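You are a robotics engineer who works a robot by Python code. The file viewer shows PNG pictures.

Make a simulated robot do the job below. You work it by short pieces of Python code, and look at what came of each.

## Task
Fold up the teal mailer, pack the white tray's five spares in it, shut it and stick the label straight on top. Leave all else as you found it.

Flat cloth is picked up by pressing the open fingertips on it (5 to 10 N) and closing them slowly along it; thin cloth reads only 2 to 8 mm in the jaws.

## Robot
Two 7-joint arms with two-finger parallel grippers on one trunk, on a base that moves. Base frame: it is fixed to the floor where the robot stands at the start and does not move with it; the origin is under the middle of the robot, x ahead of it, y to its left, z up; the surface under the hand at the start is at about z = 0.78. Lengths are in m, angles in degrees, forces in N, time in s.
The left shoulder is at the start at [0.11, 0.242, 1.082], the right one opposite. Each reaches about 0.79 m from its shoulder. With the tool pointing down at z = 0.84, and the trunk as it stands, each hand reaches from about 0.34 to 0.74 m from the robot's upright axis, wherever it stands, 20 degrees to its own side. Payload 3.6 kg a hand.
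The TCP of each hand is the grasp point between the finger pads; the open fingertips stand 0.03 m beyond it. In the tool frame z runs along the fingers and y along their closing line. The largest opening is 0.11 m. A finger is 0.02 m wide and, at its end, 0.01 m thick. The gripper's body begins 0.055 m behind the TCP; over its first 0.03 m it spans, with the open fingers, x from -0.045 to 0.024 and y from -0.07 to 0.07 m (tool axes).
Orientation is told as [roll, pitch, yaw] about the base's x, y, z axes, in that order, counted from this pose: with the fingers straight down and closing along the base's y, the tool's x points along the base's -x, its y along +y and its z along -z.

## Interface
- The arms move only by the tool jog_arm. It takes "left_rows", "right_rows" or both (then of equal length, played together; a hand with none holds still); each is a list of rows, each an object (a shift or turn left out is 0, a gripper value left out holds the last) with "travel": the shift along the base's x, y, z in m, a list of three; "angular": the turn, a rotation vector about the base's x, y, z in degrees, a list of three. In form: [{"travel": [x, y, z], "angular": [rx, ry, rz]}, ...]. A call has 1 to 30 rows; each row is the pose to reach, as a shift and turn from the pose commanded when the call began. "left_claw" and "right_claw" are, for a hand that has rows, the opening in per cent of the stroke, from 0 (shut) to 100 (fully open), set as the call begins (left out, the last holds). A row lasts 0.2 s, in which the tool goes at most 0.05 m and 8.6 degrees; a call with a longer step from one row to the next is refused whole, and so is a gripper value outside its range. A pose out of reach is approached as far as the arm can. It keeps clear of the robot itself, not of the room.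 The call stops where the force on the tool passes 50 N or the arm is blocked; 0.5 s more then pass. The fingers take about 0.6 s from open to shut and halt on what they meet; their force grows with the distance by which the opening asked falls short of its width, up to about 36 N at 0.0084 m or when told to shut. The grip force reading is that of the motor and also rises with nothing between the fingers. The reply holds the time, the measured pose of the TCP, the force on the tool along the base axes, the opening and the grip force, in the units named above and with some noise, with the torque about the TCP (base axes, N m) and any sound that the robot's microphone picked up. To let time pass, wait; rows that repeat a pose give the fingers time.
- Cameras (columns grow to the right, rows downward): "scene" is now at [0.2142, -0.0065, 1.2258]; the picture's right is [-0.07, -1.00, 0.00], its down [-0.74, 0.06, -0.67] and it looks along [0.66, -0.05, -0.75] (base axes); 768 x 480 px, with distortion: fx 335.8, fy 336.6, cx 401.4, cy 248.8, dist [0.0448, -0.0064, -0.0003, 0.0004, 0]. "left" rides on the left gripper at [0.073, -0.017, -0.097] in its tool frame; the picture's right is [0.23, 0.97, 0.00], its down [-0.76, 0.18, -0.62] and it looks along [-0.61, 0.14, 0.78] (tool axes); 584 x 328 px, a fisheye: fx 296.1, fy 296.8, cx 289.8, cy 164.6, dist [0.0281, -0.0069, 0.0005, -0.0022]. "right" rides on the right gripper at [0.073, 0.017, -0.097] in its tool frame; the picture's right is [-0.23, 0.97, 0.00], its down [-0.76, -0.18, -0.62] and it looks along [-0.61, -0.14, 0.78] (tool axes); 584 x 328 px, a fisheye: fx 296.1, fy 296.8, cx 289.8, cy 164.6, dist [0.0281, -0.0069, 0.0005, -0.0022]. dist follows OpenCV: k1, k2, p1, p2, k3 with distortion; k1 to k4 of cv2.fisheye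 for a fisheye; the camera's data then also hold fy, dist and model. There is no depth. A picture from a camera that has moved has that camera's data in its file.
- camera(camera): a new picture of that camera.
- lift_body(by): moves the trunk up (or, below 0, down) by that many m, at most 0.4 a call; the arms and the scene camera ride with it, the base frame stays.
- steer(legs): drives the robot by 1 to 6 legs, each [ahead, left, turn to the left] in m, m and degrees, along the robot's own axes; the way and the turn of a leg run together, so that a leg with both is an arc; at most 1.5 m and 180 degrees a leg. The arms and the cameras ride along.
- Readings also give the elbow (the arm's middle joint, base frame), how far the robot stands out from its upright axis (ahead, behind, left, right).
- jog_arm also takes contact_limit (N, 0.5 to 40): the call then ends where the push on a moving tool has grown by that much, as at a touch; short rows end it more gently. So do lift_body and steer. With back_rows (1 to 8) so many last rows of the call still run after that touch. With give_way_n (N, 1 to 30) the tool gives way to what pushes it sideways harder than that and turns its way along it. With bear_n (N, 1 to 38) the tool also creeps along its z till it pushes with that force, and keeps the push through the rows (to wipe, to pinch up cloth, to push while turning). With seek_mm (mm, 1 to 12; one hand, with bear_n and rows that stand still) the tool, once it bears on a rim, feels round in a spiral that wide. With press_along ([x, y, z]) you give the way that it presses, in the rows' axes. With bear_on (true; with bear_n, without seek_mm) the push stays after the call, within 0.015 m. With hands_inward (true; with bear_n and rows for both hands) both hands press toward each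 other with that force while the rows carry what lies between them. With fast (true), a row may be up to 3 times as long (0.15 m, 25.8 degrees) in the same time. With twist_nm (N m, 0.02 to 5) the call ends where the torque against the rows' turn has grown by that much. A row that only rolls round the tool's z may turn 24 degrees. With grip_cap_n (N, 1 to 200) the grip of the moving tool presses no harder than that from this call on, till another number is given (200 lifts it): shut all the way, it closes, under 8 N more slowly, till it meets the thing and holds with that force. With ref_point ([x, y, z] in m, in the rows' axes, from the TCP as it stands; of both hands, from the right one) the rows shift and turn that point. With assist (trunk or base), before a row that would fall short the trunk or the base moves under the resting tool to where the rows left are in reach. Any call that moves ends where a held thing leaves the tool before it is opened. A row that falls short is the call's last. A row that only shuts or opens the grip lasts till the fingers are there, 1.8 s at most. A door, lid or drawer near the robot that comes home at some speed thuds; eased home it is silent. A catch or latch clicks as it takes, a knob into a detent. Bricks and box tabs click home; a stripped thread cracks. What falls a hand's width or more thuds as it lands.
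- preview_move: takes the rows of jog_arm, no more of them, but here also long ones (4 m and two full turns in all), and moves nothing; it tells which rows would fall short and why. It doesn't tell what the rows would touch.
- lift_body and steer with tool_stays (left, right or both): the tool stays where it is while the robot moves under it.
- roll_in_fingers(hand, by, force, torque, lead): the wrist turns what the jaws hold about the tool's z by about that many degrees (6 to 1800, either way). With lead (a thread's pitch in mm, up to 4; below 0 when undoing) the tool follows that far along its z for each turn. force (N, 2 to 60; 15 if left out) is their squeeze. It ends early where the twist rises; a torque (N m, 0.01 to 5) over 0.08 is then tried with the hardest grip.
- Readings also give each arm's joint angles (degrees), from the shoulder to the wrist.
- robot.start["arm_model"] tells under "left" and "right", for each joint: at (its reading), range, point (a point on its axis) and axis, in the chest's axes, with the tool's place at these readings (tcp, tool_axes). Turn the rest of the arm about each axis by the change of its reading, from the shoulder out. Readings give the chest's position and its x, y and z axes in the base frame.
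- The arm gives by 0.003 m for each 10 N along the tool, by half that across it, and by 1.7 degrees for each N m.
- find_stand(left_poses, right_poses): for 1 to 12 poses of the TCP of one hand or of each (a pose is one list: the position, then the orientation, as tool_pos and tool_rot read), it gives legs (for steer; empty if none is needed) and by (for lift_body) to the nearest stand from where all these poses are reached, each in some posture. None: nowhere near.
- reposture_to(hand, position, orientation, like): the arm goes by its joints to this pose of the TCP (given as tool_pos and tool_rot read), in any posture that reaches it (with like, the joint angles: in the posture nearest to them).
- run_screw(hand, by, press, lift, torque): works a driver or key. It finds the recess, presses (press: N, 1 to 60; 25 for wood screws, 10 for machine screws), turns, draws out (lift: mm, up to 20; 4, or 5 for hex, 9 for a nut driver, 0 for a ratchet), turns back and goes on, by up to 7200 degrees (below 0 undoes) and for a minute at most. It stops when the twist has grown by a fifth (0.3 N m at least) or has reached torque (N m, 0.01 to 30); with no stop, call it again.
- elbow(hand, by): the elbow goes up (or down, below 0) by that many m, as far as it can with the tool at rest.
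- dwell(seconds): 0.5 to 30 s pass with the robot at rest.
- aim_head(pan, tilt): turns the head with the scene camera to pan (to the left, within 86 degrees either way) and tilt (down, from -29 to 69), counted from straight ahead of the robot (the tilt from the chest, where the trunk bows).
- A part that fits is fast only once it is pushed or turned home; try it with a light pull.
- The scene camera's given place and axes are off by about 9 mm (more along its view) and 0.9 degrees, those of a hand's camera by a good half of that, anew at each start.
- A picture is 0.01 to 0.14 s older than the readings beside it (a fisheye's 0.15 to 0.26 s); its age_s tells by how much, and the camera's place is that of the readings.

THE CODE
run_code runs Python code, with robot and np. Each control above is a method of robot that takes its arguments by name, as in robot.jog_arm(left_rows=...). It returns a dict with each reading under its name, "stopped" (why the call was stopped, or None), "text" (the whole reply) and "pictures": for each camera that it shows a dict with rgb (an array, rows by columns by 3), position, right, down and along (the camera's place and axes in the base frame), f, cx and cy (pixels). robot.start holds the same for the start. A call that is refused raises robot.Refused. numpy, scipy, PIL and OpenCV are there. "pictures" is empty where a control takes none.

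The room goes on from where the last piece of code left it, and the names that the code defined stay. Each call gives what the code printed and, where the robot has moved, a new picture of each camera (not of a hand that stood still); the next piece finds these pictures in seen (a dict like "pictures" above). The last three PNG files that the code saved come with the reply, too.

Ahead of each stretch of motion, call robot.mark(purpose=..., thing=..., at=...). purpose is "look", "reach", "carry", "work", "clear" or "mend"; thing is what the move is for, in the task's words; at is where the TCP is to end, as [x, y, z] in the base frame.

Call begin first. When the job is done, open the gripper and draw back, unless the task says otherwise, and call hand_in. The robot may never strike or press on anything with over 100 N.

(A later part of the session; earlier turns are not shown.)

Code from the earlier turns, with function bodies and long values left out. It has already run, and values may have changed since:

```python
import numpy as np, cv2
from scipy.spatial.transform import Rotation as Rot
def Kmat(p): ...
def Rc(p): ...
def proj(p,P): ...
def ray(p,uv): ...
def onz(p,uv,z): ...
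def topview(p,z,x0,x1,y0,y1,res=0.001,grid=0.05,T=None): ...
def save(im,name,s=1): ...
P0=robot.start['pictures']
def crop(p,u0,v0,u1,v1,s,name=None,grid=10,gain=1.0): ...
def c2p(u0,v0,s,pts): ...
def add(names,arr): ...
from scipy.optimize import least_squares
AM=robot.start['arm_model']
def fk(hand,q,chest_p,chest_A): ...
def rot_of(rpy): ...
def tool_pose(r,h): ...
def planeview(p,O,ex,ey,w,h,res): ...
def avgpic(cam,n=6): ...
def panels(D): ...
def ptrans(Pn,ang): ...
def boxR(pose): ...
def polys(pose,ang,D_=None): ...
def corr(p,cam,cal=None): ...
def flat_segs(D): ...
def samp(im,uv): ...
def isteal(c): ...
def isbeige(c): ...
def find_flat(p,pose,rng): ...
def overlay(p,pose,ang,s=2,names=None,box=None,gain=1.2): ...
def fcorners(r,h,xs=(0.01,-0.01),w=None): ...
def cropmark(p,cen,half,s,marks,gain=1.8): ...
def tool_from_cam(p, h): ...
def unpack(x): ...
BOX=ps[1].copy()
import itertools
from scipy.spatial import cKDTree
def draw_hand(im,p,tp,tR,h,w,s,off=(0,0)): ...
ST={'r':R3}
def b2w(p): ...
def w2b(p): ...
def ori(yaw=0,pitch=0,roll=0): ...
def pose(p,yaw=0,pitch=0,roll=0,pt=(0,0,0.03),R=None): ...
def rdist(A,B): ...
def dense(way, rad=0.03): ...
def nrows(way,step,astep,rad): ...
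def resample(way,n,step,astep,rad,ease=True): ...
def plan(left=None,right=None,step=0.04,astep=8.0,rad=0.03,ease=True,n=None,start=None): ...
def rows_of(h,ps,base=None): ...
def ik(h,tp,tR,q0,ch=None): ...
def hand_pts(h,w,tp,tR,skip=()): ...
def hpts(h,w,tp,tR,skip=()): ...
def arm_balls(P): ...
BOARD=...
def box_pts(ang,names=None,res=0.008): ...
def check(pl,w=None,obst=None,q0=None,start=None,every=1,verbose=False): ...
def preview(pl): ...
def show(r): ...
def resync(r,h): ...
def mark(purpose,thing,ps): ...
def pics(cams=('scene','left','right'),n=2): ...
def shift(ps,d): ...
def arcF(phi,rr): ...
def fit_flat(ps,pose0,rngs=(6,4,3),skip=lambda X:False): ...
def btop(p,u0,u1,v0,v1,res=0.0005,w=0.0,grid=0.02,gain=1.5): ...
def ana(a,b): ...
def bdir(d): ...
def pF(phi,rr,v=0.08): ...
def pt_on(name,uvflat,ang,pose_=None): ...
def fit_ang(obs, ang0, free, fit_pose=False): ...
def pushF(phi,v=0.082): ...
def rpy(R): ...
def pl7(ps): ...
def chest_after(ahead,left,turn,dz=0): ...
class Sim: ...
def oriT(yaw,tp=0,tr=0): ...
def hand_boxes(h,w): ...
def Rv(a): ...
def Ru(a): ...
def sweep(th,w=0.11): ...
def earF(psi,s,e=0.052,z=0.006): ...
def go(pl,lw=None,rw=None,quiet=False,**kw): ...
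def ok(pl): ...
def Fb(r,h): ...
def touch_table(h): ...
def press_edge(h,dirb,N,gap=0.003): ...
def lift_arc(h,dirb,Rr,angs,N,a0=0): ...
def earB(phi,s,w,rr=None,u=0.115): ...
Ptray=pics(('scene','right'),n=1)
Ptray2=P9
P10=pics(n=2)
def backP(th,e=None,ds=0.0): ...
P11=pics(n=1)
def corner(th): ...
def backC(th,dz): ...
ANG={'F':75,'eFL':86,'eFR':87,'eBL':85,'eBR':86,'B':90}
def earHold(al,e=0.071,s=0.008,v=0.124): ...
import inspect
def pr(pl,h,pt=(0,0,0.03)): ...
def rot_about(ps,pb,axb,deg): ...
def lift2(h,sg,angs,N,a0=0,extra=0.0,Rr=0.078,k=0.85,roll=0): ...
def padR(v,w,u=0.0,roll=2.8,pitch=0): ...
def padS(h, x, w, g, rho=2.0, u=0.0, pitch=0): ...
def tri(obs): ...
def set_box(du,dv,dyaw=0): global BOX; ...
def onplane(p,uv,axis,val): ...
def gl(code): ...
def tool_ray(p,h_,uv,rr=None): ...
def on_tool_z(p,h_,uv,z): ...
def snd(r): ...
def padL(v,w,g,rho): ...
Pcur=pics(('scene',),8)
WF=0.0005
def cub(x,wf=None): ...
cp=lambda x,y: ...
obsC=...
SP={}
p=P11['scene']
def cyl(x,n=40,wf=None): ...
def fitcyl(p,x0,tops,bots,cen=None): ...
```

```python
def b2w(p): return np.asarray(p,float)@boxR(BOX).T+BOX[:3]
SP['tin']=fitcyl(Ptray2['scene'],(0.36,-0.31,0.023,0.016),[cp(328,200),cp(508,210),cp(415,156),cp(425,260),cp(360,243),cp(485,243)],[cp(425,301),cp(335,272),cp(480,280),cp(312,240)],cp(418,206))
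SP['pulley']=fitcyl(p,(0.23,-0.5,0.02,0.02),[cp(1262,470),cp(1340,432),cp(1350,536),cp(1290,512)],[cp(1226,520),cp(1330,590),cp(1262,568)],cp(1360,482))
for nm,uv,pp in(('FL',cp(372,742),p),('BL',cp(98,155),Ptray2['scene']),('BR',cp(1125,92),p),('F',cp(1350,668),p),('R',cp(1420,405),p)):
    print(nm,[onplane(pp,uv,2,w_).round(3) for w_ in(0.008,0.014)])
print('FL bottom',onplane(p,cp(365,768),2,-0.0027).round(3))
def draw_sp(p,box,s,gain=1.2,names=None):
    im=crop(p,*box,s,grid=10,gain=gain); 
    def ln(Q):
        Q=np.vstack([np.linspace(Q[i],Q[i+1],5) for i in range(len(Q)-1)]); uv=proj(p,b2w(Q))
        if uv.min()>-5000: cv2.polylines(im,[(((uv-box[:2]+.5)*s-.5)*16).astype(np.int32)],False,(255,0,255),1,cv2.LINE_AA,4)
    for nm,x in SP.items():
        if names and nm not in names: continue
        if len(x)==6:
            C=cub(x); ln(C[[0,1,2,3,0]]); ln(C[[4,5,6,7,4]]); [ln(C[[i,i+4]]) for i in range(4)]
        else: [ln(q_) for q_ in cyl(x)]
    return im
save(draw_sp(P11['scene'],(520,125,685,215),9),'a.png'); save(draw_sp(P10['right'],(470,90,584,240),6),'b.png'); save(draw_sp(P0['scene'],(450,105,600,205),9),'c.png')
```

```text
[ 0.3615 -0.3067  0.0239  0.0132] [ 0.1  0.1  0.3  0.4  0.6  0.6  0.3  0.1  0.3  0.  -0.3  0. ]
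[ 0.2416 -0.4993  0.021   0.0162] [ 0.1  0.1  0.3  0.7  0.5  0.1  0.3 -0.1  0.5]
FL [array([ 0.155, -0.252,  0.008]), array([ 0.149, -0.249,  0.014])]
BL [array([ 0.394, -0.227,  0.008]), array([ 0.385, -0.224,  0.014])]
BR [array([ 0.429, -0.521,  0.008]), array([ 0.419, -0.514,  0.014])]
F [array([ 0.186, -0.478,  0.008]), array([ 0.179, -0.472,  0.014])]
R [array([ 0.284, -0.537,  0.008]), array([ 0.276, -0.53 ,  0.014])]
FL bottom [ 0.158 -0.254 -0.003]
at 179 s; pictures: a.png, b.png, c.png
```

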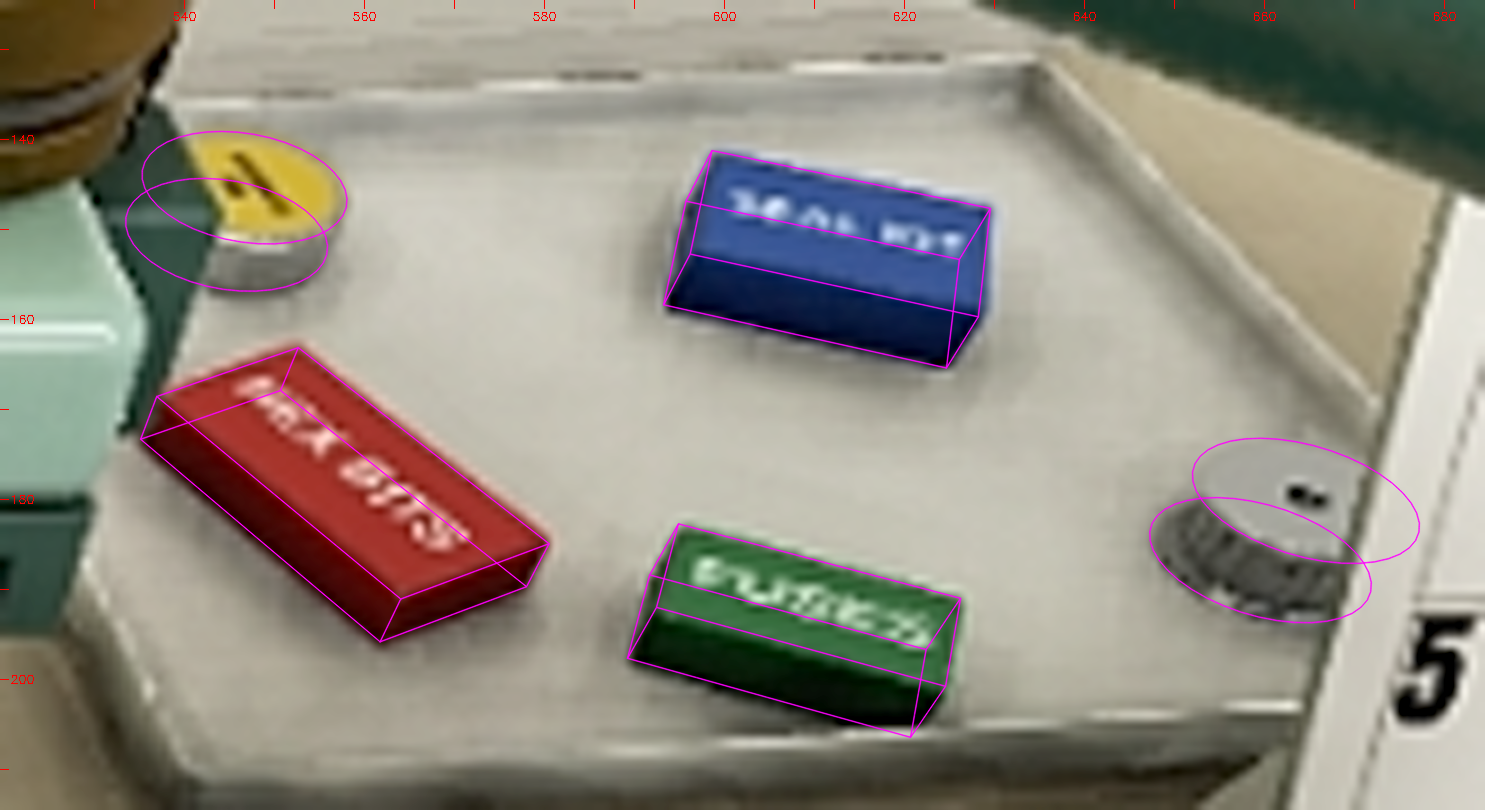

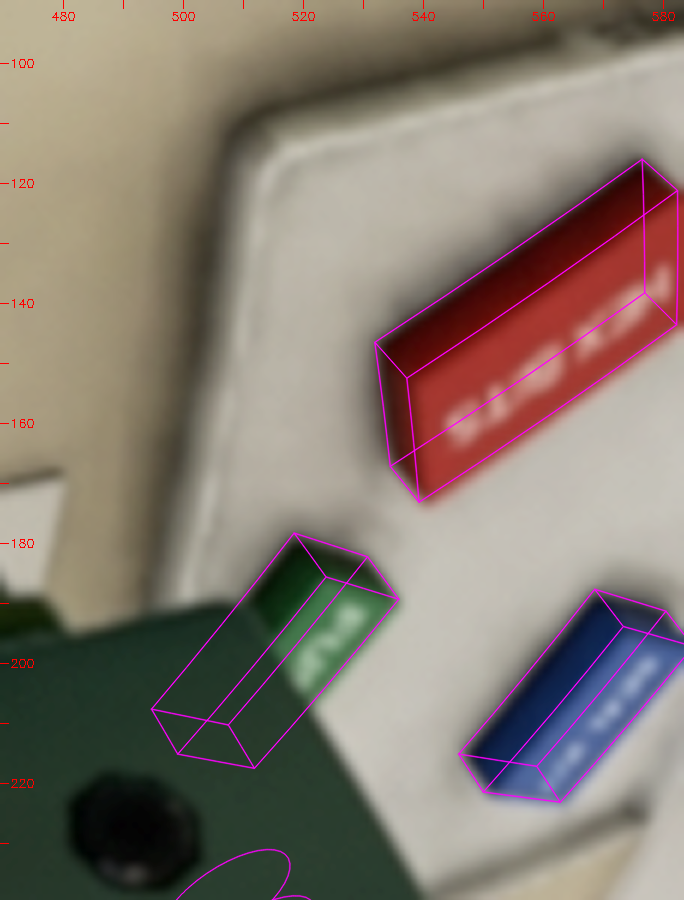

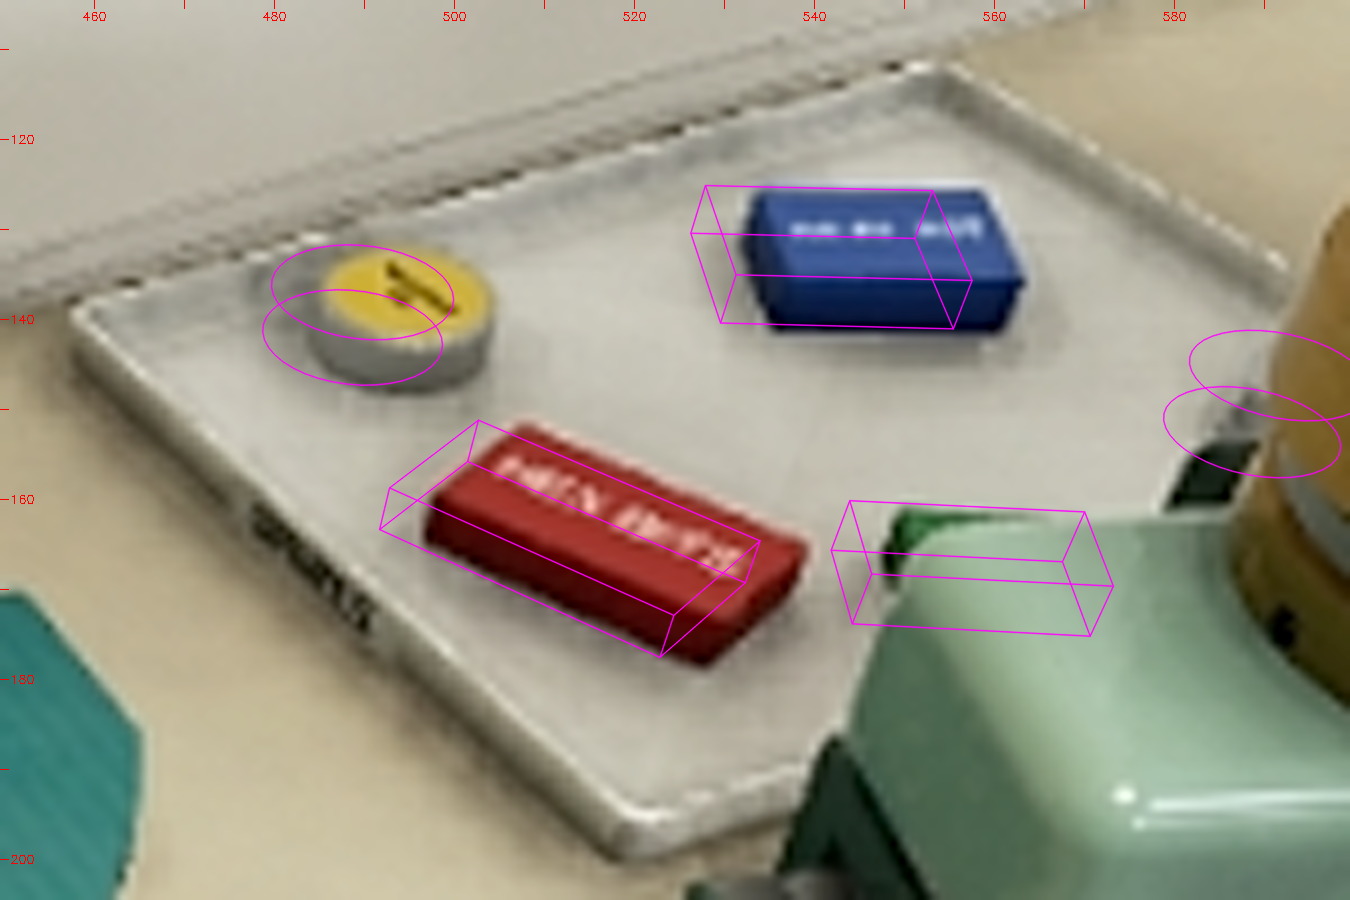

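```python
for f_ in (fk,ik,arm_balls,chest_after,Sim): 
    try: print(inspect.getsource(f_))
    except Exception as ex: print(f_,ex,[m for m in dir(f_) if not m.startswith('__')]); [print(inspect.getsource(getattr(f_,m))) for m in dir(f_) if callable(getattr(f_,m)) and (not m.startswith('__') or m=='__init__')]
am=robot.start['arm_model']['right']; print(am)
Bb=w2b(BOARD); print(Bb.min(0),Bb.max(0), Bb[Bb[:,2]>0.25].min(0),Bb[Bb[:,2]>0.25].max(0))
im=crop(Pcur['scene'],560,60,768,340,4,gain=1.1); uv=proj(Pcur['scene'],BOARD)
for q_ in uv: cv2.circle(im,tuple(int(t) for t in (q_-[560,60]+.5)*4),1,(255,0,0),-1)
save(im,'a.png')
```

```text
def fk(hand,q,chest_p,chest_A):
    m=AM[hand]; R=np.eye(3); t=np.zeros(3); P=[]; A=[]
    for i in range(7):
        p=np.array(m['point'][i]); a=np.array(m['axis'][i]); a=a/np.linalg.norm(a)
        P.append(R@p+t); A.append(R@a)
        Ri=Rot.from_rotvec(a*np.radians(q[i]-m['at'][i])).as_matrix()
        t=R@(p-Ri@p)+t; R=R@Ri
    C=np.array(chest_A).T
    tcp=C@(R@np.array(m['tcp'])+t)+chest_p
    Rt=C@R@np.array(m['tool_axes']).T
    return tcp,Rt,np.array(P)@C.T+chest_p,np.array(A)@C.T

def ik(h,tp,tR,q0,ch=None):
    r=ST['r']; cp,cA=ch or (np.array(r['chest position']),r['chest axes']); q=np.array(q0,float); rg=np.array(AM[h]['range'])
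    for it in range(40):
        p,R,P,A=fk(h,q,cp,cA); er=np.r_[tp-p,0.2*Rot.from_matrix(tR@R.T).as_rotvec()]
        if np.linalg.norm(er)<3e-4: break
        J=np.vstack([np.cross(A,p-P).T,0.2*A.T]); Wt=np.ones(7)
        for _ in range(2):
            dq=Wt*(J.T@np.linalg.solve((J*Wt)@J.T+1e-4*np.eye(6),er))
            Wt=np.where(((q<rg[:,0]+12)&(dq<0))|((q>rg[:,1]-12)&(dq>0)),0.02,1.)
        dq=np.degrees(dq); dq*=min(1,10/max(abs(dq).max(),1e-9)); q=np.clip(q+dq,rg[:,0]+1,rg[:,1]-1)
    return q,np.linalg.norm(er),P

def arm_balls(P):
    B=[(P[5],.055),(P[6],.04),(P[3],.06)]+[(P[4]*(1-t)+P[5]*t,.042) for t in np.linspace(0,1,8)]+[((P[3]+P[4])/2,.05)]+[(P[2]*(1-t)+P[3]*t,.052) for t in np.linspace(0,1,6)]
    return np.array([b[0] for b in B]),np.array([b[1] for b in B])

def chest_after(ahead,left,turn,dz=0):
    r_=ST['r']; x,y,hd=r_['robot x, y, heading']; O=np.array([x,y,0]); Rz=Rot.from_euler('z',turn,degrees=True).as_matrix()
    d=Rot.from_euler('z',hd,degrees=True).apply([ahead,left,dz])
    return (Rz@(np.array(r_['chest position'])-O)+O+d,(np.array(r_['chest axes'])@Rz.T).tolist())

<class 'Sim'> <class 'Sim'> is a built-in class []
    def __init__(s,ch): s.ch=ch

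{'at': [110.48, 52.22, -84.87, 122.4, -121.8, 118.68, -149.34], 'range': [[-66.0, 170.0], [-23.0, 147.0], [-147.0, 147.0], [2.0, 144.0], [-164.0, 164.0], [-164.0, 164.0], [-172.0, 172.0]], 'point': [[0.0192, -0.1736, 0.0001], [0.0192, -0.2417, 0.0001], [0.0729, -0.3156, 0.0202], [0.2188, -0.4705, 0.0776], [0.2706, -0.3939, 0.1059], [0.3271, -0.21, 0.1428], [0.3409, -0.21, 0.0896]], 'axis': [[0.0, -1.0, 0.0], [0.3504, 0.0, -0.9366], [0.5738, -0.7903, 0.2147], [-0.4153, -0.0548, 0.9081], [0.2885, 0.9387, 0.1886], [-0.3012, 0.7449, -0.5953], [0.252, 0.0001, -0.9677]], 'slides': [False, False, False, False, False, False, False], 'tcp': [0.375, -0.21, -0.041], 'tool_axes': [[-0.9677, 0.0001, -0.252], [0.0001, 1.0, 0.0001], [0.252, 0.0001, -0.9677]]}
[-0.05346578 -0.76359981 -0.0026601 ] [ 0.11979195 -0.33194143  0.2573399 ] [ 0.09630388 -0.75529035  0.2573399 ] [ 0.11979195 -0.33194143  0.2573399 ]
at 179 s; pictures: a.png
```

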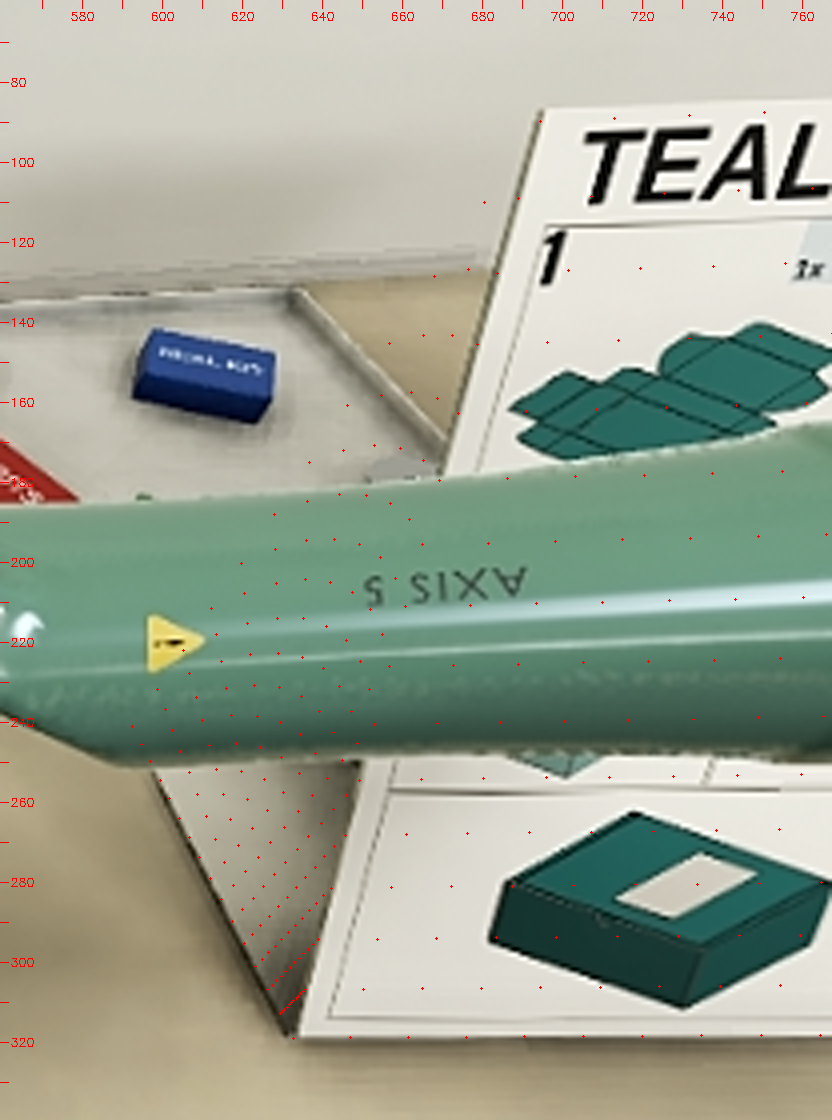

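```python
def fs(ps):
    try:
        t=robot.find_stand(right_poses=[pl7(p_) for p_ in ps]); return {k:v for k,v in t.items() if k in('legs','by')} or t['text']
    except Exception as ex: return str(ex)[:200]
for nm,x in SP.items():
    print(nm,[fs([pose((x[0],x[1],0.003),-45,pt_)]) for pt_ in (0,-25)])
for w_ in (0.1,0.3,0.5,0.7,0.9):
    print(w_,[fs([pose((u_,-0.25,w_),-45,0)]) for u_ in (0.1,0.2,0.3)])
Sx=Pcur['scene']
print([onplane(Sx,uv,2,-0.0027).round(3) for uv in((120,475),(400,450),(760,424))])
print([onplane(Sx,uv,2,-0.7827).round(3) for uv in((680,440),(740,432),(250,470),(285,475))])
x_,y_,hd_=ST['r']['robot x, y, heading']; print(w2b(np.array([x_,y_,0.78])),hd_-BOX[3])
```

```text
red [{'legs': [[0.15, 0.0, 0.0], [0.0, 0.0, 15.0]], 'by': 0.0}, {'legs': [], 'by': -0.2}]
green [{'legs': [[0.15, -0.075, 0.0]], 'by': 0.0}, {'legs': [[0.075, 0.0, 0.0]], 'by': 0.0}]
blue [{'legs': [[0.225, -0.225, 0.0], [0.0, 0.0, 30.0]], 'by': 0.1}, {'legs': [[0.15, -0.075, 0.0], [0.0, 0.0, 15.0]], 'by': 0.0}]
tin [{'legs': [[0.15, -0.15, 0.0], [0.0, 0.0, 60.0]], 'by': 0.0}, {'legs': [[0.15, 0.0, 0.0], [0.0, 0.0, 15.0]], 'by': 0.0}]
pulley [{'legs': [[0.15, -0.15, 0.0], [0.0, 0.0, 15.0]], 'by': 0.0}, {'legs': [[0.15, 0.0, 0.0]], 'by': 0.0}]
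0.1 [{'legs': [], 'by': -0.1}, {'legs': [[0.15, 0.0, 0.0]], 'by': 0.0}, {'legs': [[0.15, 0.0, 0.0], [0.0, 0.0, 30.0]], 'by': 0.0}]
0.3 [{'legs': [[0.075, 0.0, 0.0]], 'by': 0.0}, {'legs': [[0.15, 0.0, 0.0], [0.0, 0.0, 15.0]], 'by': 0.0}, {'legs': [[0.225, -0.15, 0.0], [0.0, 0.0, 15.0]], 'by': 0.1}]
0.5 [{'legs': [[0.15, 0.0, 0.0]], 'by': 0.2}, {'legs': [[0.15, 0.0, 0.0], [0.0, 0.0, 15.0]], 'by': 0.3}, {'legs': [[0.15, 0.0, 0.0], [0.0, 0.0, 60.0]], 'by': 0.3}]
0.7 [{'legs': [[0.15, 0.0, 0.0]], 'by': 0.4}, {'legs': [[0.15, 0.0, 0.0], [0.0, 0.0, 30.0]], 'by': 0.4}, {'legs': [[0.15, -0.15, 0.0], [0.0, 0.0, 60.0]], 'by': 0.4}]
0.9 [{'legs': [[0.075, 0.0, 0.0], [0.0, 0.0, 60.0]], 'by': 0.5}, {'legs': [[0.15, -0.3, 0.0], [0.0, 0.0, 60.0]], 'by': 0.5}, {'legs': [[0.15, -0.3, 0.0], [0.0, 0.0, 90.0]], 'by': 0.5}]
[array([-0.265,  0.297, -0.003]), array([-0.234, -0.009, -0.003]), array([-0.184, -0.429, -0.003])]
[array([-0.033, -0.874, -0.783]), array([ 1.000e-03, -1.069e+00, -7.830e-01]), array([-0.172,  0.458, -0.783]), array([-0.182,  0.348, -0.783])]
[-0.51643501 -0.02477536 -0.0026601 ] 1.5717723471422769
at 179 s; pictures: scene
```

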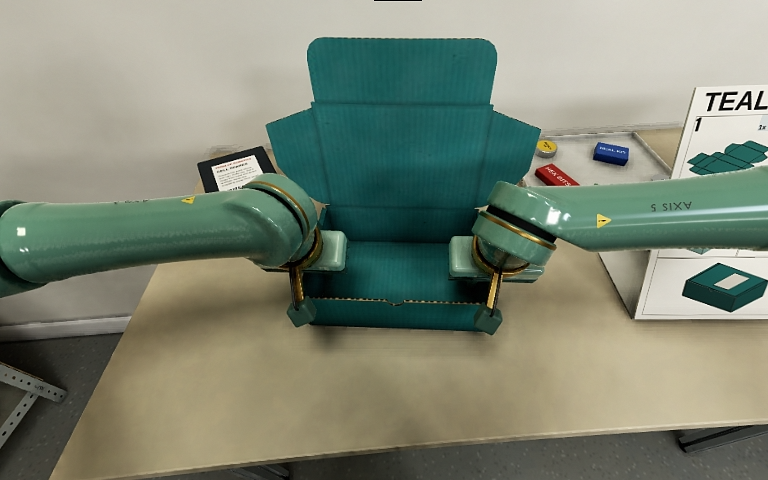

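```python
import time
t0=time.time()
for v_,w_ in((-0.25,0.3),(-0.25,0.55),(-0.55,0.3)):
    print('v,w',v_,w_)
    for u_ in np.arange(0.38,0.75,0.04):
        print('  ',round(u_,2),fs([pose((u_,v_,w_),0,-90)]))
print(time.time()-t0)
print(robot.find_stand(right_poses=[pl7(pose((0.5,-0.25,0.3),0,-90))])['text'])
```

```text
v,w -0.25 0.3
code123:5: UserWarning: Gimbal lock detected. Setting third angle to zero since it is not possible to uniquely determine all angles.
  t=robot.find_stand(right_poses=[pl7(p_) for p_ in ps]); return {k:v for k,v in t.items() if k in('legs','by')} or t['text']
   0.38 {'legs': [[0.075, 0.0, 0.0]], 'by': 0.0}
   0.42 {'legs': [[0.15, 0.0, 0.0]], 'by': 0.0}
   0.46 {'legs': [[0.15, 0.0, 0.0], [0.0, 0.0, 15.0]], 'by': 0.0}
   0.5 {'legs': [[0.15, 0.0, 0.0], [0.0, 0.0, 15.0]], 'by': 0.0}
   0.54 {'legs': [[0.15, 0.0, 0.0], [0.0, 0.0, 30.0]], 'by': 0.0}
   0.58 {'legs': [[0.225, -0.15, 0.0], [0.0, 0.0, 30.0]], 'by': 0.1}
   0.62 {'legs': [[0.225, -0.225, 0.0], [0.0, 0.0, 60.0]], 'by': 0.1}
   0.66 {'legs': [[0.225, -0.225, 0.0], [0.0, 0.0, 60.0]], 'by': 0.1}
   0.7 {'legs': [[0.225, -0.225, 0.0], [0.0, 0.0, 60.0]], 'by': 0.1}
   0.74 {'legs': [[0.225, -0.225, 0.0], [0.0, 0.0, 60.0]], 'by': 0.1}
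v,w -0.25 0.55
   0.38 {'legs': [[0.15, 0.0, 0.0]], 'by': 0.0}
   0.42 {'legs': [[0.15, 0.0, 0.0], [0.0, 0.0, 15.0]], 'by': 0.0}
   0.46 {'legs': [[0.15, 0.0, 0.0], [0.0, 0.0, 30.0]], 'by': 0.0}
   0.5 {'legs': [[0.225, -0.15, 0.0], [0.0, 0.0, 15.0]], 'by': 0.1}
   0.54 {'legs': [[0.225, -0.15, 0.0], [0.0, 0.0, 30.0]], 'by': 0.1}
   0.58 {'legs': [[0.225, -0.15, 0.0], [0.0, 0.0, 30.0]], 'by': 0.1}
   0.62 {'legs': [[0.225, -0.225, 0.0], [0.0, 0.0, 60.0]], 'by': 0.1}
   0.66 {'legs': [[0.225, -0.225, 0.0], [0.0, 0.0, 60.0]], 'by': 0.1}
   0.7 {'legs': [[0.225, -0.225, 0.0], [0.0, 0.0, 60.0]], 'by': 0.1}
   0.74 {'legs': None, 'by': None}
v,w -0.55 0.3
   0.38 {'legs': [[0.15, -0.075, 0.0]], 'by': 0.0}
   0.42 {'legs': [[0.15, -0.15, 0.0]], 'by': 0.0}
   0.46 {'legs': [[0.15, -0.15, 0.0], [0.0, 0.0, 15.0]], 'by': 0.0}
   0.5 {'legs': [[0.15, -0.225, 0.0], [0.0, 0.0, 15.0]], 'by': 0.0}
   0.54 {'legs': [[0.225, -0.3, 0.0], [0.0, 0.0, 15.0]], 'by': 0.1}
   0.58 {'legs': [[0.225, -0.3, 0.0], [0.0, 0.0, 30.0]], 'by': 0.1}
   0.62 {'legs': [[0.225, -0.3, 0.0], [0.0, 0.0, 60.0]], 'by': 0.1}
   0.66 {'legs': [[0.225, -0.45, 0.0], [0.0, 0.0, 60.0]], 'by': 0.1}
   0.7 {'legs': [[0.225, -0.45, 0.0], [0.0, 0.0, 60.0]], 'by': 0.1}
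   0.74 {'legs': [[0.225, -0.45, 0.0], [0.0, 0.0, 60.0]], 'by': 0.1}
10.081586599349976
code124:9: UserWarning: Gimbal lock detected. Setting third angle to zero since it is not possible to uniquely determine all angles.
  print(robot.find_stand(right_poses=[pl7(pose((0.5,-0.25,0.3),0,-90))])['text'])
legs: [[0.15, 0.0, 0.0], [0.0, 0.0, 15.0]]
by: 0.0
at 179 s; pictures: scene
```

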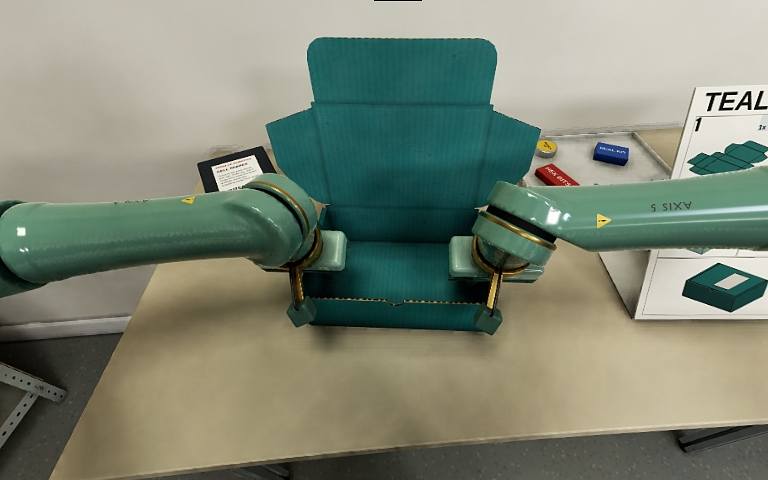

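```python
Sx=Ptray2['scene']; wl=[onplane(Sx,uv,2,-0.0027) for uv in((497,138.5),(655,128.3),(683,126.5))]; print(np.round(wl,3))
# sheet model of the instruction board
Bb=w2b(BOARD); bot=Bb[Bb[:,2]<0]; print(bot[np.argsort(bot[:,0])[:3]].round(3)); top=Bb[Bb[:,2]>0.25]; print(top[top[:,1]>-0.37].round(3), top[top[:,1]<-0.73].round(3))
Sx=Pcur['scene']
print('BL corner',onplane(Sx,(635,319.5),2,-0.0027).round(3),'bottom edge right',onplane(Sx,(767,319),2,-0.0027).round(3),'top-left at w .257',onplane(Sx,(694.5,87.3),2,0.257).round(3),'top edge',onplane(Sx,(767,84),2,0.257).round(3))
for w_ in(0.24,0.25,0.26,0.27): 
    T_=onplane(Sx,(694.5,87.3),2,w_); B_=onplane(Sx,(635,319.5),2,-0.0027); E_=onplane(Sx,(767,319),2,-0.0027)-B_; E_/=np.linalg.norm(E_); print(w_,T_.round(3),'len',np.linalg.norm(T_-B_).round(3),'perp err',((T_-B_)@E_).round(4))
```

```text
[[ 0.413 -0.209 -0.003]
 [ 0.458 -0.582 -0.003]
 [ 0.466 -0.647 -0.003]]
[[-0.053 -0.34  -0.003]
 [-0.053 -0.34  -0.003]
 [-0.053 -0.34  -0.003]]
[[ 0.096 -0.332  0.257]
 [ 0.097 -0.352  0.257]] [[ 0.119 -0.735  0.257]
 [ 0.12  -0.755  0.257]]
BL corner [-0.054 -0.343 -0.003] bottom edge right [-0.044 -0.524 -0.003] top-left at w .257 [ 0.103 -0.335  0.257] top edge [ 0.109 -0.415  0.257]
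0.24 [ 0.14  -0.364  0.24 ] len 0.311 perp err 0.0311
0.25 [ 0.118 -0.347  0.25 ] len 0.306 perp err 0.0132
0.26 [ 0.097 -0.33   0.26 ] len 0.303 perp err -0.0046
0.27 [ 0.075 -0.314  0.27 ] len 0.303 perp err -0.0225
at 179 s; pictures: none, as the robot has not moved
```

```python
BL_=np.array([-0.054,-0.341,-0.0027]); TL_=np.array([0.102,-0.333,0.258]); ex_=np.array([0.055,-0.9985,0])
G_=np.array([BL_+(TL_-BL_)*t+ex_*s for t in np.linspace(0,1,40) for s in np.linspace(0,0.425,55)]+[TL_+ex_*s+[0.004,0,0] for s in np.linspace(0,0.425,120)])
BOARD2=np.vstack([b2w(G_),BOARD]); BT=cKDTree(BOARD2)
WN=np.array([-1,-0.1206,0]); WN/=np.linalg.norm(WN)
def wall_d(Pw): return (w2b(Pw)-[0.388,0,0])@WN
LIDP=box_pts(ANG,['B','lid','T','wL','wR']); LT=cKDTree(LIDP)
def chest_lift(ahead,left,turn,dz):
    r_=ST['r']; x,y,hd=r_['robot x, y, heading']; O=np.array([x,y,0]); Rh=Rot.from_euler('z',hd,degrees=True).as_matrix(); Rn=Rot.from_euler('z',hd+turn,degrees=True).as_matrix()
    cp_=Rh.T@(np.array(r_['chest position'])-O); A_=np.array(r_['chest axes'])@Rh
    k=dz/0.1; cp_=cp_+[-0.025*k,0,dz]; A_=A_@Rot.from_euler('y',-3.5*k,degrees=True).as_matrix().T
    return (Rn@cp_+O+Rh@[ahead,left,0],(A_@Rn.T).tolist())
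def swivels(h,tp,tR,q0,ch,n=60,st=4):
    q,er,P=ik(h,tp,tR,q0,ch); out=[]
    if er>1e-3: return out
    rg=np.array(AM[h]['range']); out.append((q,P))
    for sg in(1,-1):
        qq=q.copy(); prev=None
        for i in range(n):
            p,R,P,A=fk(h,qq,*ch); J=np.vstack([np.cross(A,p-P).T,A.T]); nv=np.linalg.svd(J)[2][-1]
            if prev is None: nv=nv*sg*np.sign(nv[0]+1e-9)
            elif nv@prev<0: nv=-nv
            prev=nv; q2,er,P=ik(h,tp,tR,qq+nv*st*2,ch)
            if er>1e-3 or (q2<rg[:,0]+4).any() or (q2>rg[:,1]-4).any() or np.abs(q2-qq).max()<0.5: break
            qq=q2; out.append((qq,P))
    return out
def arm_clear(P):
    C,Rb=arm_balls(P); return min((BT.query(C)[0]-Rb).min(),(LT.query(C)[0]-Rb).min(),(wall_d(C)-Rb).min())
def hand_clear(h,w,tp,tR):
    H=hpts(h,w,tp,tR); return min(BT.query(H)[0].min(),LT.query(H)[0].min(),wall_d(H).min())
def gpose(x,yaw,pitch,w=0.003,d=(0,0)):
    R=ori(yaw,0,0); R=R@Rot.from_euler('y',pitch,degrees=True).as_matrix()
    return pose((x[0]+d[0],x[1]+d[1],w+0.01*abs(np.sin(np.radians(pitch)))),R=R)
print(np.round(gpose(SP['tin'],0,-15)[1][:,2]@boxR(BOX),2))
cands={'red':[(27.8,0),(-62.2,0)],'green':[(-25.2,0),(-115.2,0)],'pulley':[(-40,0),(-40,-12)],'blue':[(-23.2,0),(-23.2,-15)],'tin':[(-10,-12),(-10,-22)]}
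qn=np.array(ST['r']['right_joint angles']); t0=time.time()
for st_ in((0.14,-0.1,15,0),(0.14,-0.15,30,0),(0.15,-0.15,30,0.1),(0.15,-0.15,45,0.1),(0.15,-0.25,45,0.1),(0.15,-0.05,30,0.1)):
    ch=chest_lift(*st_); out={}
    for nm,cs in cands.items():
        res=[]
        for yaw,pt_ in cs:
            tp,tR=gpose(SP[nm],yaw,pt_); S_=swivels('right',tp,tR,qn,ch,n=25,st=5)
            res.append(round(max([arm_clear(P) for q_,P in S_],default=-1),3))
        out[nm]=res
    print(st_,np.round(w2b(fk('right',qn,*ch)[2][1]),2),out)
print(time.time()-t0)
```

```text
[ 0.26 -0.   -0.97]
(0.14, -0.1, 15, 0) [-0.21 -0.32  0.3 ] {'red': [-1, np.float64(0.03)], 'green': [np.float64(-0.014), np.float64(-0.019)], 'pulley': [np.float64(-0.019), np.float64(-0.03)], 'blue': [np.float64(-0.02), np.float64(0.016)], 'tin': [np.float64(0.026), np.float64(0.027)]}
(0.14, -0.15, 30, 0) [-0.16 -0.32  0.3 ] {'red': [-1, np.float64(0.011)], 'green': [np.float64(0.039), np.float64(0.039)], 'pulley': [np.float64(0.053), np.float64(0.034)], 'blue': [np.float64(0.002), np.float64(-0.01)], 'tin': [np.float64(0.032), np.float64(0.017)]}
(0.15, -0.15, 30, 0.1) [-0.17 -0.33  0.4 ] {'red': [np.float64(0.04), np.float64(0.062)], 'green': [np.float64(0.011), np.float64(0.011)], 'pulley': [np.float64(0.008), np.float64(0.04)], 'blue': [np.float64(0.042), np.float64(0.057)], 'tin': [np.float64(0.052), np.float64(0.073)]}
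(0.15, -0.15, 45, 0.1) [-0.13 -0.28  0.4 ] {'red': [np.float64(0.048), np.float64(0.098)], 'green': [np.float64(0.05), np.float64(0.05)], 'pulley': [np.float64(0.065), np.float64(0.043)], 'blue': [np.float64(0.042), np.float64(0.092)], 'tin': [np.float64(0.052), np.float64(0.062)]}
(0.15, -0.25, 45, 0.1) [-0.13 -0.38  0.4 ] {'red': [np.float64(0.077), np.float64(0.076)], 'green': [np.float64(0.05), np.float64(0.05)], 'pulley': [np.float64(0.074), np.float64(0.045)], 'blue': [np.float64(0.042), np.float64(0.056)], 'tin': [np.float64(0.052), np.float64(0.082)]}
(0.15, -0.05, 30, 0.1) [-0.17 -0.23  0.4 ] {'red': [-1, np.float64(0.042)], 'green': [np.float64(0.043), np.float64(0.045)], 'pulley': [np.float64(0.043), np.float64(0.034)], 'blue': [-1, np.float64(0.041)], 'tin': [np.float64(0.052), np.float64(0.053)]}
4.095688819885254
at 179 s; pictures: none, as the robot has not moved
```

```python
BOXP=box_pts(ANG,['F','B','lid','T','wL','wR','oL','oR','sL','sR','iL','iR']); XT=cKDTree(BOXP)
def hand_sparse(w):
    H=hpts('right',w,np.zeros(3),np.eye(3)); k=np.unique(np.round(H/0.012),axis=0,return_index=True)[1]; return H[k]
_HS={}
def simpath(ps,q,ch,w=0.07,obj=None,verbose=False,h='right'):
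    if w not in _HS: _HS[w]=hand_sparse(w)
    rg=np.array(AM[h]['range']); worst={}; Q=[]
    Cw=np.array(ch[1]).T; head=ch[0]+Cw@[0.03,0,0.17]; tor=np.array([ch[0]+Cw@[0,0,-z] for z in(0,0.1,0.2)])
    for i,(tp,tR) in enumerate(ps):
        q,er,P=ik(h,tp,tR,q,ch); Q.append(q); C,Rb=arm_balls(P); H=_HS[w]@tR.T+tp
        if obj is not None: H=np.vstack([H,obj@tR.T+tp])
        row={'ik':-er,'lim':min((q-rg[:,0]).min(),(rg[:,1]-q).min())/1000,'aB':(BT.query(C)[0]-Rb).min(),'aX':(XT.query(C)[0]-Rb).min(),'aW':(wall_d(C)-Rb).min(),
             'hB':BT.query(H)[0].min(),'hX':XT.query(H)[0].min(),'hW':wall_d(H).min(),'head':(np.linalg.norm(C-head,axis=1)-Rb).min()-0.1,'tor':min(np.linalg.norm(H[:,None]-tor[None],axis=2).min(),(np.linalg.norm(C[:12,None]-tor[None],axis=2).min(1)-Rb[:12]).min())-0.12}
        if verbose: print(i,(w2b(tp+tR[:,2]*.03)*1000).round(),{k:round(float(v),3) for k,v in row.items()},np.round(q).astype(int).tolist(),w2b(P[3]).round(2))
        for k,v in row.items():
            if k not in worst or v<worst[k][0]: worst[k]=(round(float(v),3),i)
    return q,worst,Q
def mk(start,way,step=0.045,astep=8,rad=0.06): return plan(right=way,start={'right':start},step=step,astep=astep,rad=rad)['right']
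def up_(ps,z): return shift(ps,(0,0,z))
PICK={'red':(-62.2,0),'green':(-25.2,0),'pulley':(-40,0),'blue':(-23.2,-12),'tin':(-20,-14)}
PLACE={'red':((0.0,0.06),-90),'green':((-0.035,-0.01),0),'pulley':((-0.035,-0.07),-10),'blue':((0.03,0.0),0),'tin':((0.03,-0.065),0)}
def cycle(nm,viaA=(0.17,-0.26,0.235),viaB=(0.02,-0.20,0.235),yv=-45):
    yaw,pt_=PICK[nm]; G=gpose(SP[nm],yaw,pt_); Pp=gpose(PLACE[nm][0],PLACE[nm][1],pt_)
    mid=[up_(G,0.10),pose(viaA,yv,0),pose(viaB,yv,0),up_(Pp,0.125)]
    return G,Pp,mid
for st_ in((0.14,-0.2,35,0.1),(0.14,-0.2,35,0.17),(0.15,-0.25,45,0.17),(0.14,-0.15,30,0.17)):
    ch=chest_lift(*st_); G,Pp,mid=cycle('green'); S_=swivels('right',*G,qn,ch,n=25,st=5); 
    sc=[arm_clear(P) for q_,P in S_]; el=[w2b(P[3]) for q_,P in S_]
    ok_=[i for i in range(len(S_)) if sc[i]>0.035 and el[i][1]<-0.36]
    if not ok_: print(st_,'none'); continue
    i=min(ok_,key=lambda i:el[i][2]); q=S_[i][0]; print(st_,'shoulder',w2b(S_[i][1][1]).round(2),'elbow',el[i].round(2),q.round())
    q,wo,_=simpath(mk(G,mid+[Pp]),q,ch); print('  out',wo)
    for nm in('pulley','blue','tin','red'):
        G2,P2,mid2=cycle(nm); q,wo,_=simpath(mk(Pp,[up_(Pp,0.125)]+mid2[:-1][::-1]+[G2]),q,ch); print('  in ',nm,{k:v for k,v in wo.items() if v[0]<0.03 and not(k=='ik' and v[0]>-0.001)})
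        q,wo,_=simpath(mk(G2,mid2+[P2]),q,ch); print('  out',nm,{k:v for k,v in wo.items() if v[0]<0.03 and not(k=='ik' and v[0]>-0.001)},q.round()); Pp=P2
```

```text
(0.14, -0.2, 35, 0.1) none
(0.14, -0.2, 35, 0.17) shoulder [-0.18 -0.38  0.47] elbow [ 0.09 -0.53  0.45] [  98.   69. -141.   91. -104.   45. -106.]
  out {'ik': (-0.0, 18), 'lim': (0.006, 1), 'aB': (0.042, 0), 'aX': (0.017, 18), 'aW': (0.17, 0), 'hB': (0.019, 2), 'hX': (0.026, 18), 'hW': (0.172, 0), 'head': (0.162, 15), 'tor': (0.174, 12)}
  in  pulley {'lim': (0.009, 7), 'aX': (0.023, 0), 'hX': (0.026, 8)}
  out pulley {'lim': (0.008, 11), 'hX': (0.002, 18)} [  84.   19. -122.  102. -133.   69.  -58.]
  in  blue {'lim': (0.008, 6), 'hX': (0.003, 0)}
  out blue {'lim': (0.009, 11), 'aX': (0.009, 20), 'hX': (0.025, 11)} [  88.    7. -126.   85. -130.   69.  -71.]
  in  tin {'lim': (0.009, 8), 'aX': (0.016, 0), 'hX': (0.026, 8)}
  out tin {'lim': (0.009, 10), 'aX': (0.022, 19), 'hX': (0.005, 19)} [  91.   14. -132.  100. -140.   70.  -60.]
  in  red {'lim': (0.008, 7), 'aX': (0.027, 0), 'hX': (0.005, 0)}
  out red {'lim': (0.009, 8), 'aX': (0.007, 18), 'hX': (0.022, 11)} [  80.    2. -114.   66. -118.   72.   -3.]
(0.15, -0.25, 45, 0.17) shoulder [-0.14 -0.39  0.47] elbow [ 0.11 -0.57  0.43] [  50.   83.  -87.  100. -121.   55. -100.]
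  out {'ik': (-0.0, 18), 'lim': (0.005, 9), 'aB': (0.019, 18), 'aX': (0.016, 16), 'aW': (0.17, 0), 'hB': (0.019, 2), 'hX': (0.026, 18), 'hW': (0.172, 0), 'head': (0.196, 15), 'tor': (0.179, 10)}
  in  pulley {'lim': (0.005, 8), 'aB': (0.024, 0), 'aX': (0.015, 1), 'hX': (0.026, 8)}
  out pulley {'lim': (0.005, 11), 'aB': (-0.003, 19), 'aX': (0.025, 19), 'hX': (0.002, 18)} [  64.   29.  -96.  103. -152.   91.  -71.]
  in  blue {'lim': (0.005, 6), 'aB': (0.008, 0), 'hX': (0.003, 0)}
  out blue {'lim': (0.005, 11), 'aX': (-0.0, 19), 'hX': (0.025, 11)} [  71.   18. -101.   85. -153.   91.  -84.]
  in  tin {'lim': (0.005, 8), 'aX': (-0.001, 0), 'hX': (0.026, 8)}
  out tin {'lim': (0.005, 10), 'aX': (0.021, 18), 'hX': (0.005, 19)} [  76.   26. -111.  100. -155.   89.  -72.]
  in  red {'lim': (0.005, 7), 'aX': (0.02, 0), 'hX': (0.005, 0)}
  out red {'lim': (0.005, 8), 'aX': (-0.008, 16), 'hX': (0.022, 11)} [  67.    9.  -88.   66. -144.   90.  -10.]
(0.14, -0.15, 30, 0.17) none
at 179 s; pictures: none, as the robot has not moved
```

```python
def hand_sparse2(h,w):
    H=hpts(h,w,np.zeros(3),np.eye(3)); k=np.unique(np.round(H/0.02),axis=0,return_index=True)[1]; return H[k]
HS2={h_:hand_sparse2(h_,0.06) for h_ in('left','right')}
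def quick(h,ps,q,ch):
    rg=np.array(AM[h]['range']); m={'ik':1,'lim':1,'aB':1,'aX':1,'aW':1}
    for tp,tR in ps:
        q,er,P=ik(h,tp,tR,q,ch); C,Rb=arm_balls(P)
        m['ik']=min(m['ik'],0.06-20*er); m['lim']=min(m['lim'],min((q-rg[:,0]).min(),(rg[:,1]-q).min(),(q[3]-12))/300); m['aB']=min(m['aB'],(BT.query(C)[0]-Rb).min()); m['aX']=min(m['aX'],(XT.query(C)[0]-Rb).min()); m['aW']=min(m['aW'],(wall_d(C)-Rb).min())
    return q,m
def mkh(h,start,way,step=0.045,astep=8,rad=0.06,ease=True): return plan(**{h:way},start={h:start},step=step,astep=astep,rad=rad,ease=ease)[h]
PL0={'red':((0.0,0.065),-90),'green':((-0.04,-0.005),0),'pulley':((-0.04,-0.06),-45),'blue':((0.018,0.0),0),'tin':((0.018,-0.06),-20)}
PK0={'red':(-62.2,0),'green':(-25.2,0),'pulley':(-40,0),'blue':(-23.2,-12),'tin':(-20,-14)}
PATHS={}
for nm in PK0:
    G=gpose(SP[nm],*PK0[nm]); Pp=gpose(PL0[nm][0],PL0[nm][1],PK0[nm][1])
    PATHS[nm]=(G,Pp,mkh('right',G,[up_(G,0.09),pose((0.19,-0.255,0.22),-45,0),pose((0.03,-0.21,0.235),-45,0),up_(Pp,0.125),Pp],step=0.085,astep=18,ease=False))
print({k:len(v[2]) for k,v in PATHS.items()})
def evalstand(h,st_,nsw=5):
    ch=chest_lift(*st_); G,Pp,ps=PATHS['green']; best=None
    seeds=[ST['r'][h+'_joint angles']]
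    S_=swivels(h,*G,seeds[0],ch,n=14,st=9)
    S_=[s for s in S_ if arm_clear(s[1])>0.02]
    for q0,P in S_[::max(1,len(S_)//nsw)]:
        q,M=quick(h,ps,q0,ch); 
        for nm in('pulley','tin','blue','red'):
            if min(M.values())<(best[0] if best else -0.02): break
            G2,P2,ps2=PATHS[nm]; q,m=quick(h,ps2[::-1]+[G2],q,ch); M={k:min(M[k],m[k]) for k in M}; q,m=quick(h,ps2,q,ch); M={k:min(M[k],m[k]) for k in M}
        else:
            sc=min(M.values())
            if best is None or sc>best[0]: best=(round(sc,3),{k:round(float(v),3) for k,v in M.items()},q0.round(),w2b(P[1]).round(2),w2b(P[3]).round(2))
    return best
t0=time.time(); RES=[]
for st_ in itertools.product((0.14,),(-0.1,-0.2),(40,55,70),(0.12,0.2)):
    b=evalstand('right',st_); RES.append((st_,b)); print(st_,b)
    if time.time()-t0>80: break
print(time.time()-t0)
```

```text
{'red': 10, 'green': 9, 'pulley': 10, 'blue': 10, 'tin': 9}
(0.14, -0.1, 40, 0.12) None
(0.14, -0.1, 40, 0.2) None
(0.14, -0.1, 55, 0.12) None
(0.14, -0.1, 55, 0.2) None
(0.14, -0.1, 70, 0.12) None
(0.14, -0.1, 70, 0.2) None
(0.14, -0.2, 40, 0.12) None
(0.14, -0.2, 40, 0.2) (np.float64(0.01), {'ik': 0.054, 'lim': 0.022, 'aB': 0.02, 'aX': 0.01, 'aW': 0.056}, array([  66.,   76., -108.,   88., -111.,   48., -109.]), array([-0.17, -0.36,  0.5 ]), array([ 0.09, -0.53,  0.44]))
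(0.14, -0.2, 55, 0.12) None
(0.14, -0.2, 55, 0.2) None
(0.14, -0.2, 70, 0.12) None
(0.14, -0.2, 70, 0.2) None
11.898092031478882
at 179 s; pictures: none, as the robot has not moved
```

```python
def evalstand(h,st_,nsw=5,dbg=False,paths=None):
    paths=paths or PATHS
    ch=chest_lift(*st_); G,Pp,ps=paths['green']; best=None
    S_=swivels(h,*G,ST['r'][h+'_joint angles'],ch,n=14,st=9)
    if dbg: print([(w2b(s[1][3]).round(2).tolist(),round(arm_clear(s[1]),3)) for s in S_])
    S_=[s for s in S_ if arm_clear(s[1])>0.015]
    for q0,P in S_[::max(1,len(S_)//nsw)]:
        q,M=quick(h,ps,q0,ch)
        for nm in('pulley','tin','blue','red'):
            G2,P2,ps2=paths[nm]; q,m=quick(h,ps2[::-1]+[G2],q,ch); M={k:min(M[k],m[k]) for k in M}; q,m=quick(h,ps2,q,ch); M={k:min(M[k],m[k]) for k in M}
        sc=min(M.values())
        if best is None or sc>best[0]: best=(round(float(sc),3),{k:round(float(v),3) for k,v in M.items()},q0.round().astype(int).tolist(),w2b(P[1]).round(2).tolist(),w2b(P[3]).round(2).tolist())
    return best
t0=time.time()
for st_ in itertools.product((0.15,),(-0.3,-0.45),(-15,-35),(0.1,0.2)):
    print(st_,evalstand('left',st_,3))
for st_ in itertools.product((0.13,),(-0.15,-0.3),(25,45),(0.15,0.25)):
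    print(st_,evalstand('right',st_,3))
print(time.time()-t0)
```

```text
(0.15, -0.3, -15, 0.1) (-9.256, {'ik': -9.256, 'lim': -0.03, 'aB': -0.04, 'aX': -0.041, 'aW': 0.044}, [97, 4, -125, 60, 125, -69, 59], [-0.23, -0.1, 0.4], [0.08, -0.17, 0.37])
(0.15, -0.3, -15, 0.2) None
(0.15, -0.3, -35, 0.1) (-2.763, {'ik': -2.763, 'lim': 0.003, 'aB': -0.024, 'aX': -0.047, 'aW': 0.035}, [109, 32, -140, 89, 115, -53, 71], [-0.16, -0.16, 0.4], [0.15, -0.18, 0.42])
(0.15, -0.3, -35, 0.2) (-10.188, {'ik': -10.188, 'lim': -0.03, 'aB': -0.046, 'aX': -0.04, 'aW': 0.029}, [80, 30, -118, 66, 106, -59, 64], [-0.18, -0.15, 0.5], [0.12, -0.18, 0.41])
(0.15, -0.45, -15, 0.1) (-0.017, {'ik': 0.056, 'lim': 0.003, 'aB': 0.016, 'aX': -0.017, 'aW': 0.056}, [108, 25, -139, 84, 119, -54, 53], [-0.22, -0.25, 0.4], [0.09, -0.21, 0.42])
(0.15, -0.45, -15, 0.2) (-7.552, {'ik': -7.552, 'lim': -0.03, 'aB': -0.005, 'aX': -0.038, 'aW': 0.043}, [84, 19, -130, 58, 118, -54, 41], [-0.25, -0.25, 0.5], [0.06, -0.24, 0.42])
(0.15, -0.45, -35, 0.1) (-0.579, {'ik': -0.579, 'lim': 0.003, 'aB': 0.014, 'aX': -0.029, 'aW': 0.056}, [96, 67, -119, 105, 98, -69, 69], [-0.15, -0.31, 0.4], [0.12, -0.16, 0.38])
(0.15, -0.45, -35, 0.2) (-0.174, {'ik': -0.174, 'lim': 0.003, 'aB': 0.047, 'aX': 0.028, 'aW': 0.056}, [55, 56, -82, 84, 88, -72, 60], [-0.18, -0.3, 0.5], [0.08, -0.17, 0.37])
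(0.13, -0.15, 25, 0.15) (0.016, {'ik': 0.054, 'lim': 0.036, 'aB': 0.022, 'aX': 0.016, 'aW': 0.056}, [93, 63, -128, 85, -103, 55, -121], [-0.22, -0.36, 0.45], [0.05, -0.53, 0.42])
(0.13, -0.15, 25, 0.25) (-0.708, {'ik': -0.708, 'lim': -0.003, 'aB': 0.02, 'aX': 0.039, 'aW': 0.064}, [76, 44, -135, 57, -73, 39, -135], [-0.24, -0.37, 0.55], [0.05, -0.45, 0.45])
(0.13, -0.15, 45, 0.15) (-0.701, {'ik': -0.701, 'lim': 0.003, 'aB': -0.007, 'aX': -0.034, 'aW': 0.056}, [38, 94, -81, 95, -102, 44, -118], [-0.16, -0.29, 0.45], [0.07, -0.5, 0.45])
(0.13, -0.15, 45, 0.25) (0.01, {'ik': 0.055, 'lim': 0.016, 'aB': 0.051, 'aX': 0.01, 'aW': 0.056}, [59, 74, -119, 73, -84, 30, -123], [-0.18, -0.31, 0.55], [0.09, -0.45, 0.48])
(0.13, -0.3, 25, 0.15) (-2.591, {'ik': -2.591, 'lim': -0.003, 'aB': 0.001, 'aX': -0.041, 'aW': 0.061}, [89, 45, -119, 81, -109, 62, -106], [-0.21, -0.51, 0.45], [0.09, -0.58, 0.4])
(0.13, -0.3, 25, 0.25) (-3.052, {'ik': -3.052, 'lim': -0.03, 'aB': 0.007, 'aX': -0.021, 'aW': 0.073}, [78, 25, -140, 51, -71, 43, -121], [-0.23, -0.52, 0.55], [0.06, -0.5, 0.44])
(0.13, -0.3, 45, 0.15) (0.022, {'ik': 0.054, 'lim': 0.036, 'aB': 0.044, 'aX': 0.022, 'aW': 0.056}, [94, 76, -130, 99, -114, 54, -96], [-0.16, -0.44, 0.45], [0.12, -0.58, 0.43])
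(0.13, -0.3, 45, 0.25) (-5.232, {'ik': -5.232, 'lim': -0.03, 'aB': 0.038, 'aX': -0.049, 'aW': 0.021}, [73, 59, -128, 75, -97, 37, -98], [-0.18, -0.46, 0.55], [0.12, -0.51, 0.47])
56.91606020927429
at 179 s; pictures: none, as the robot has not moved
```

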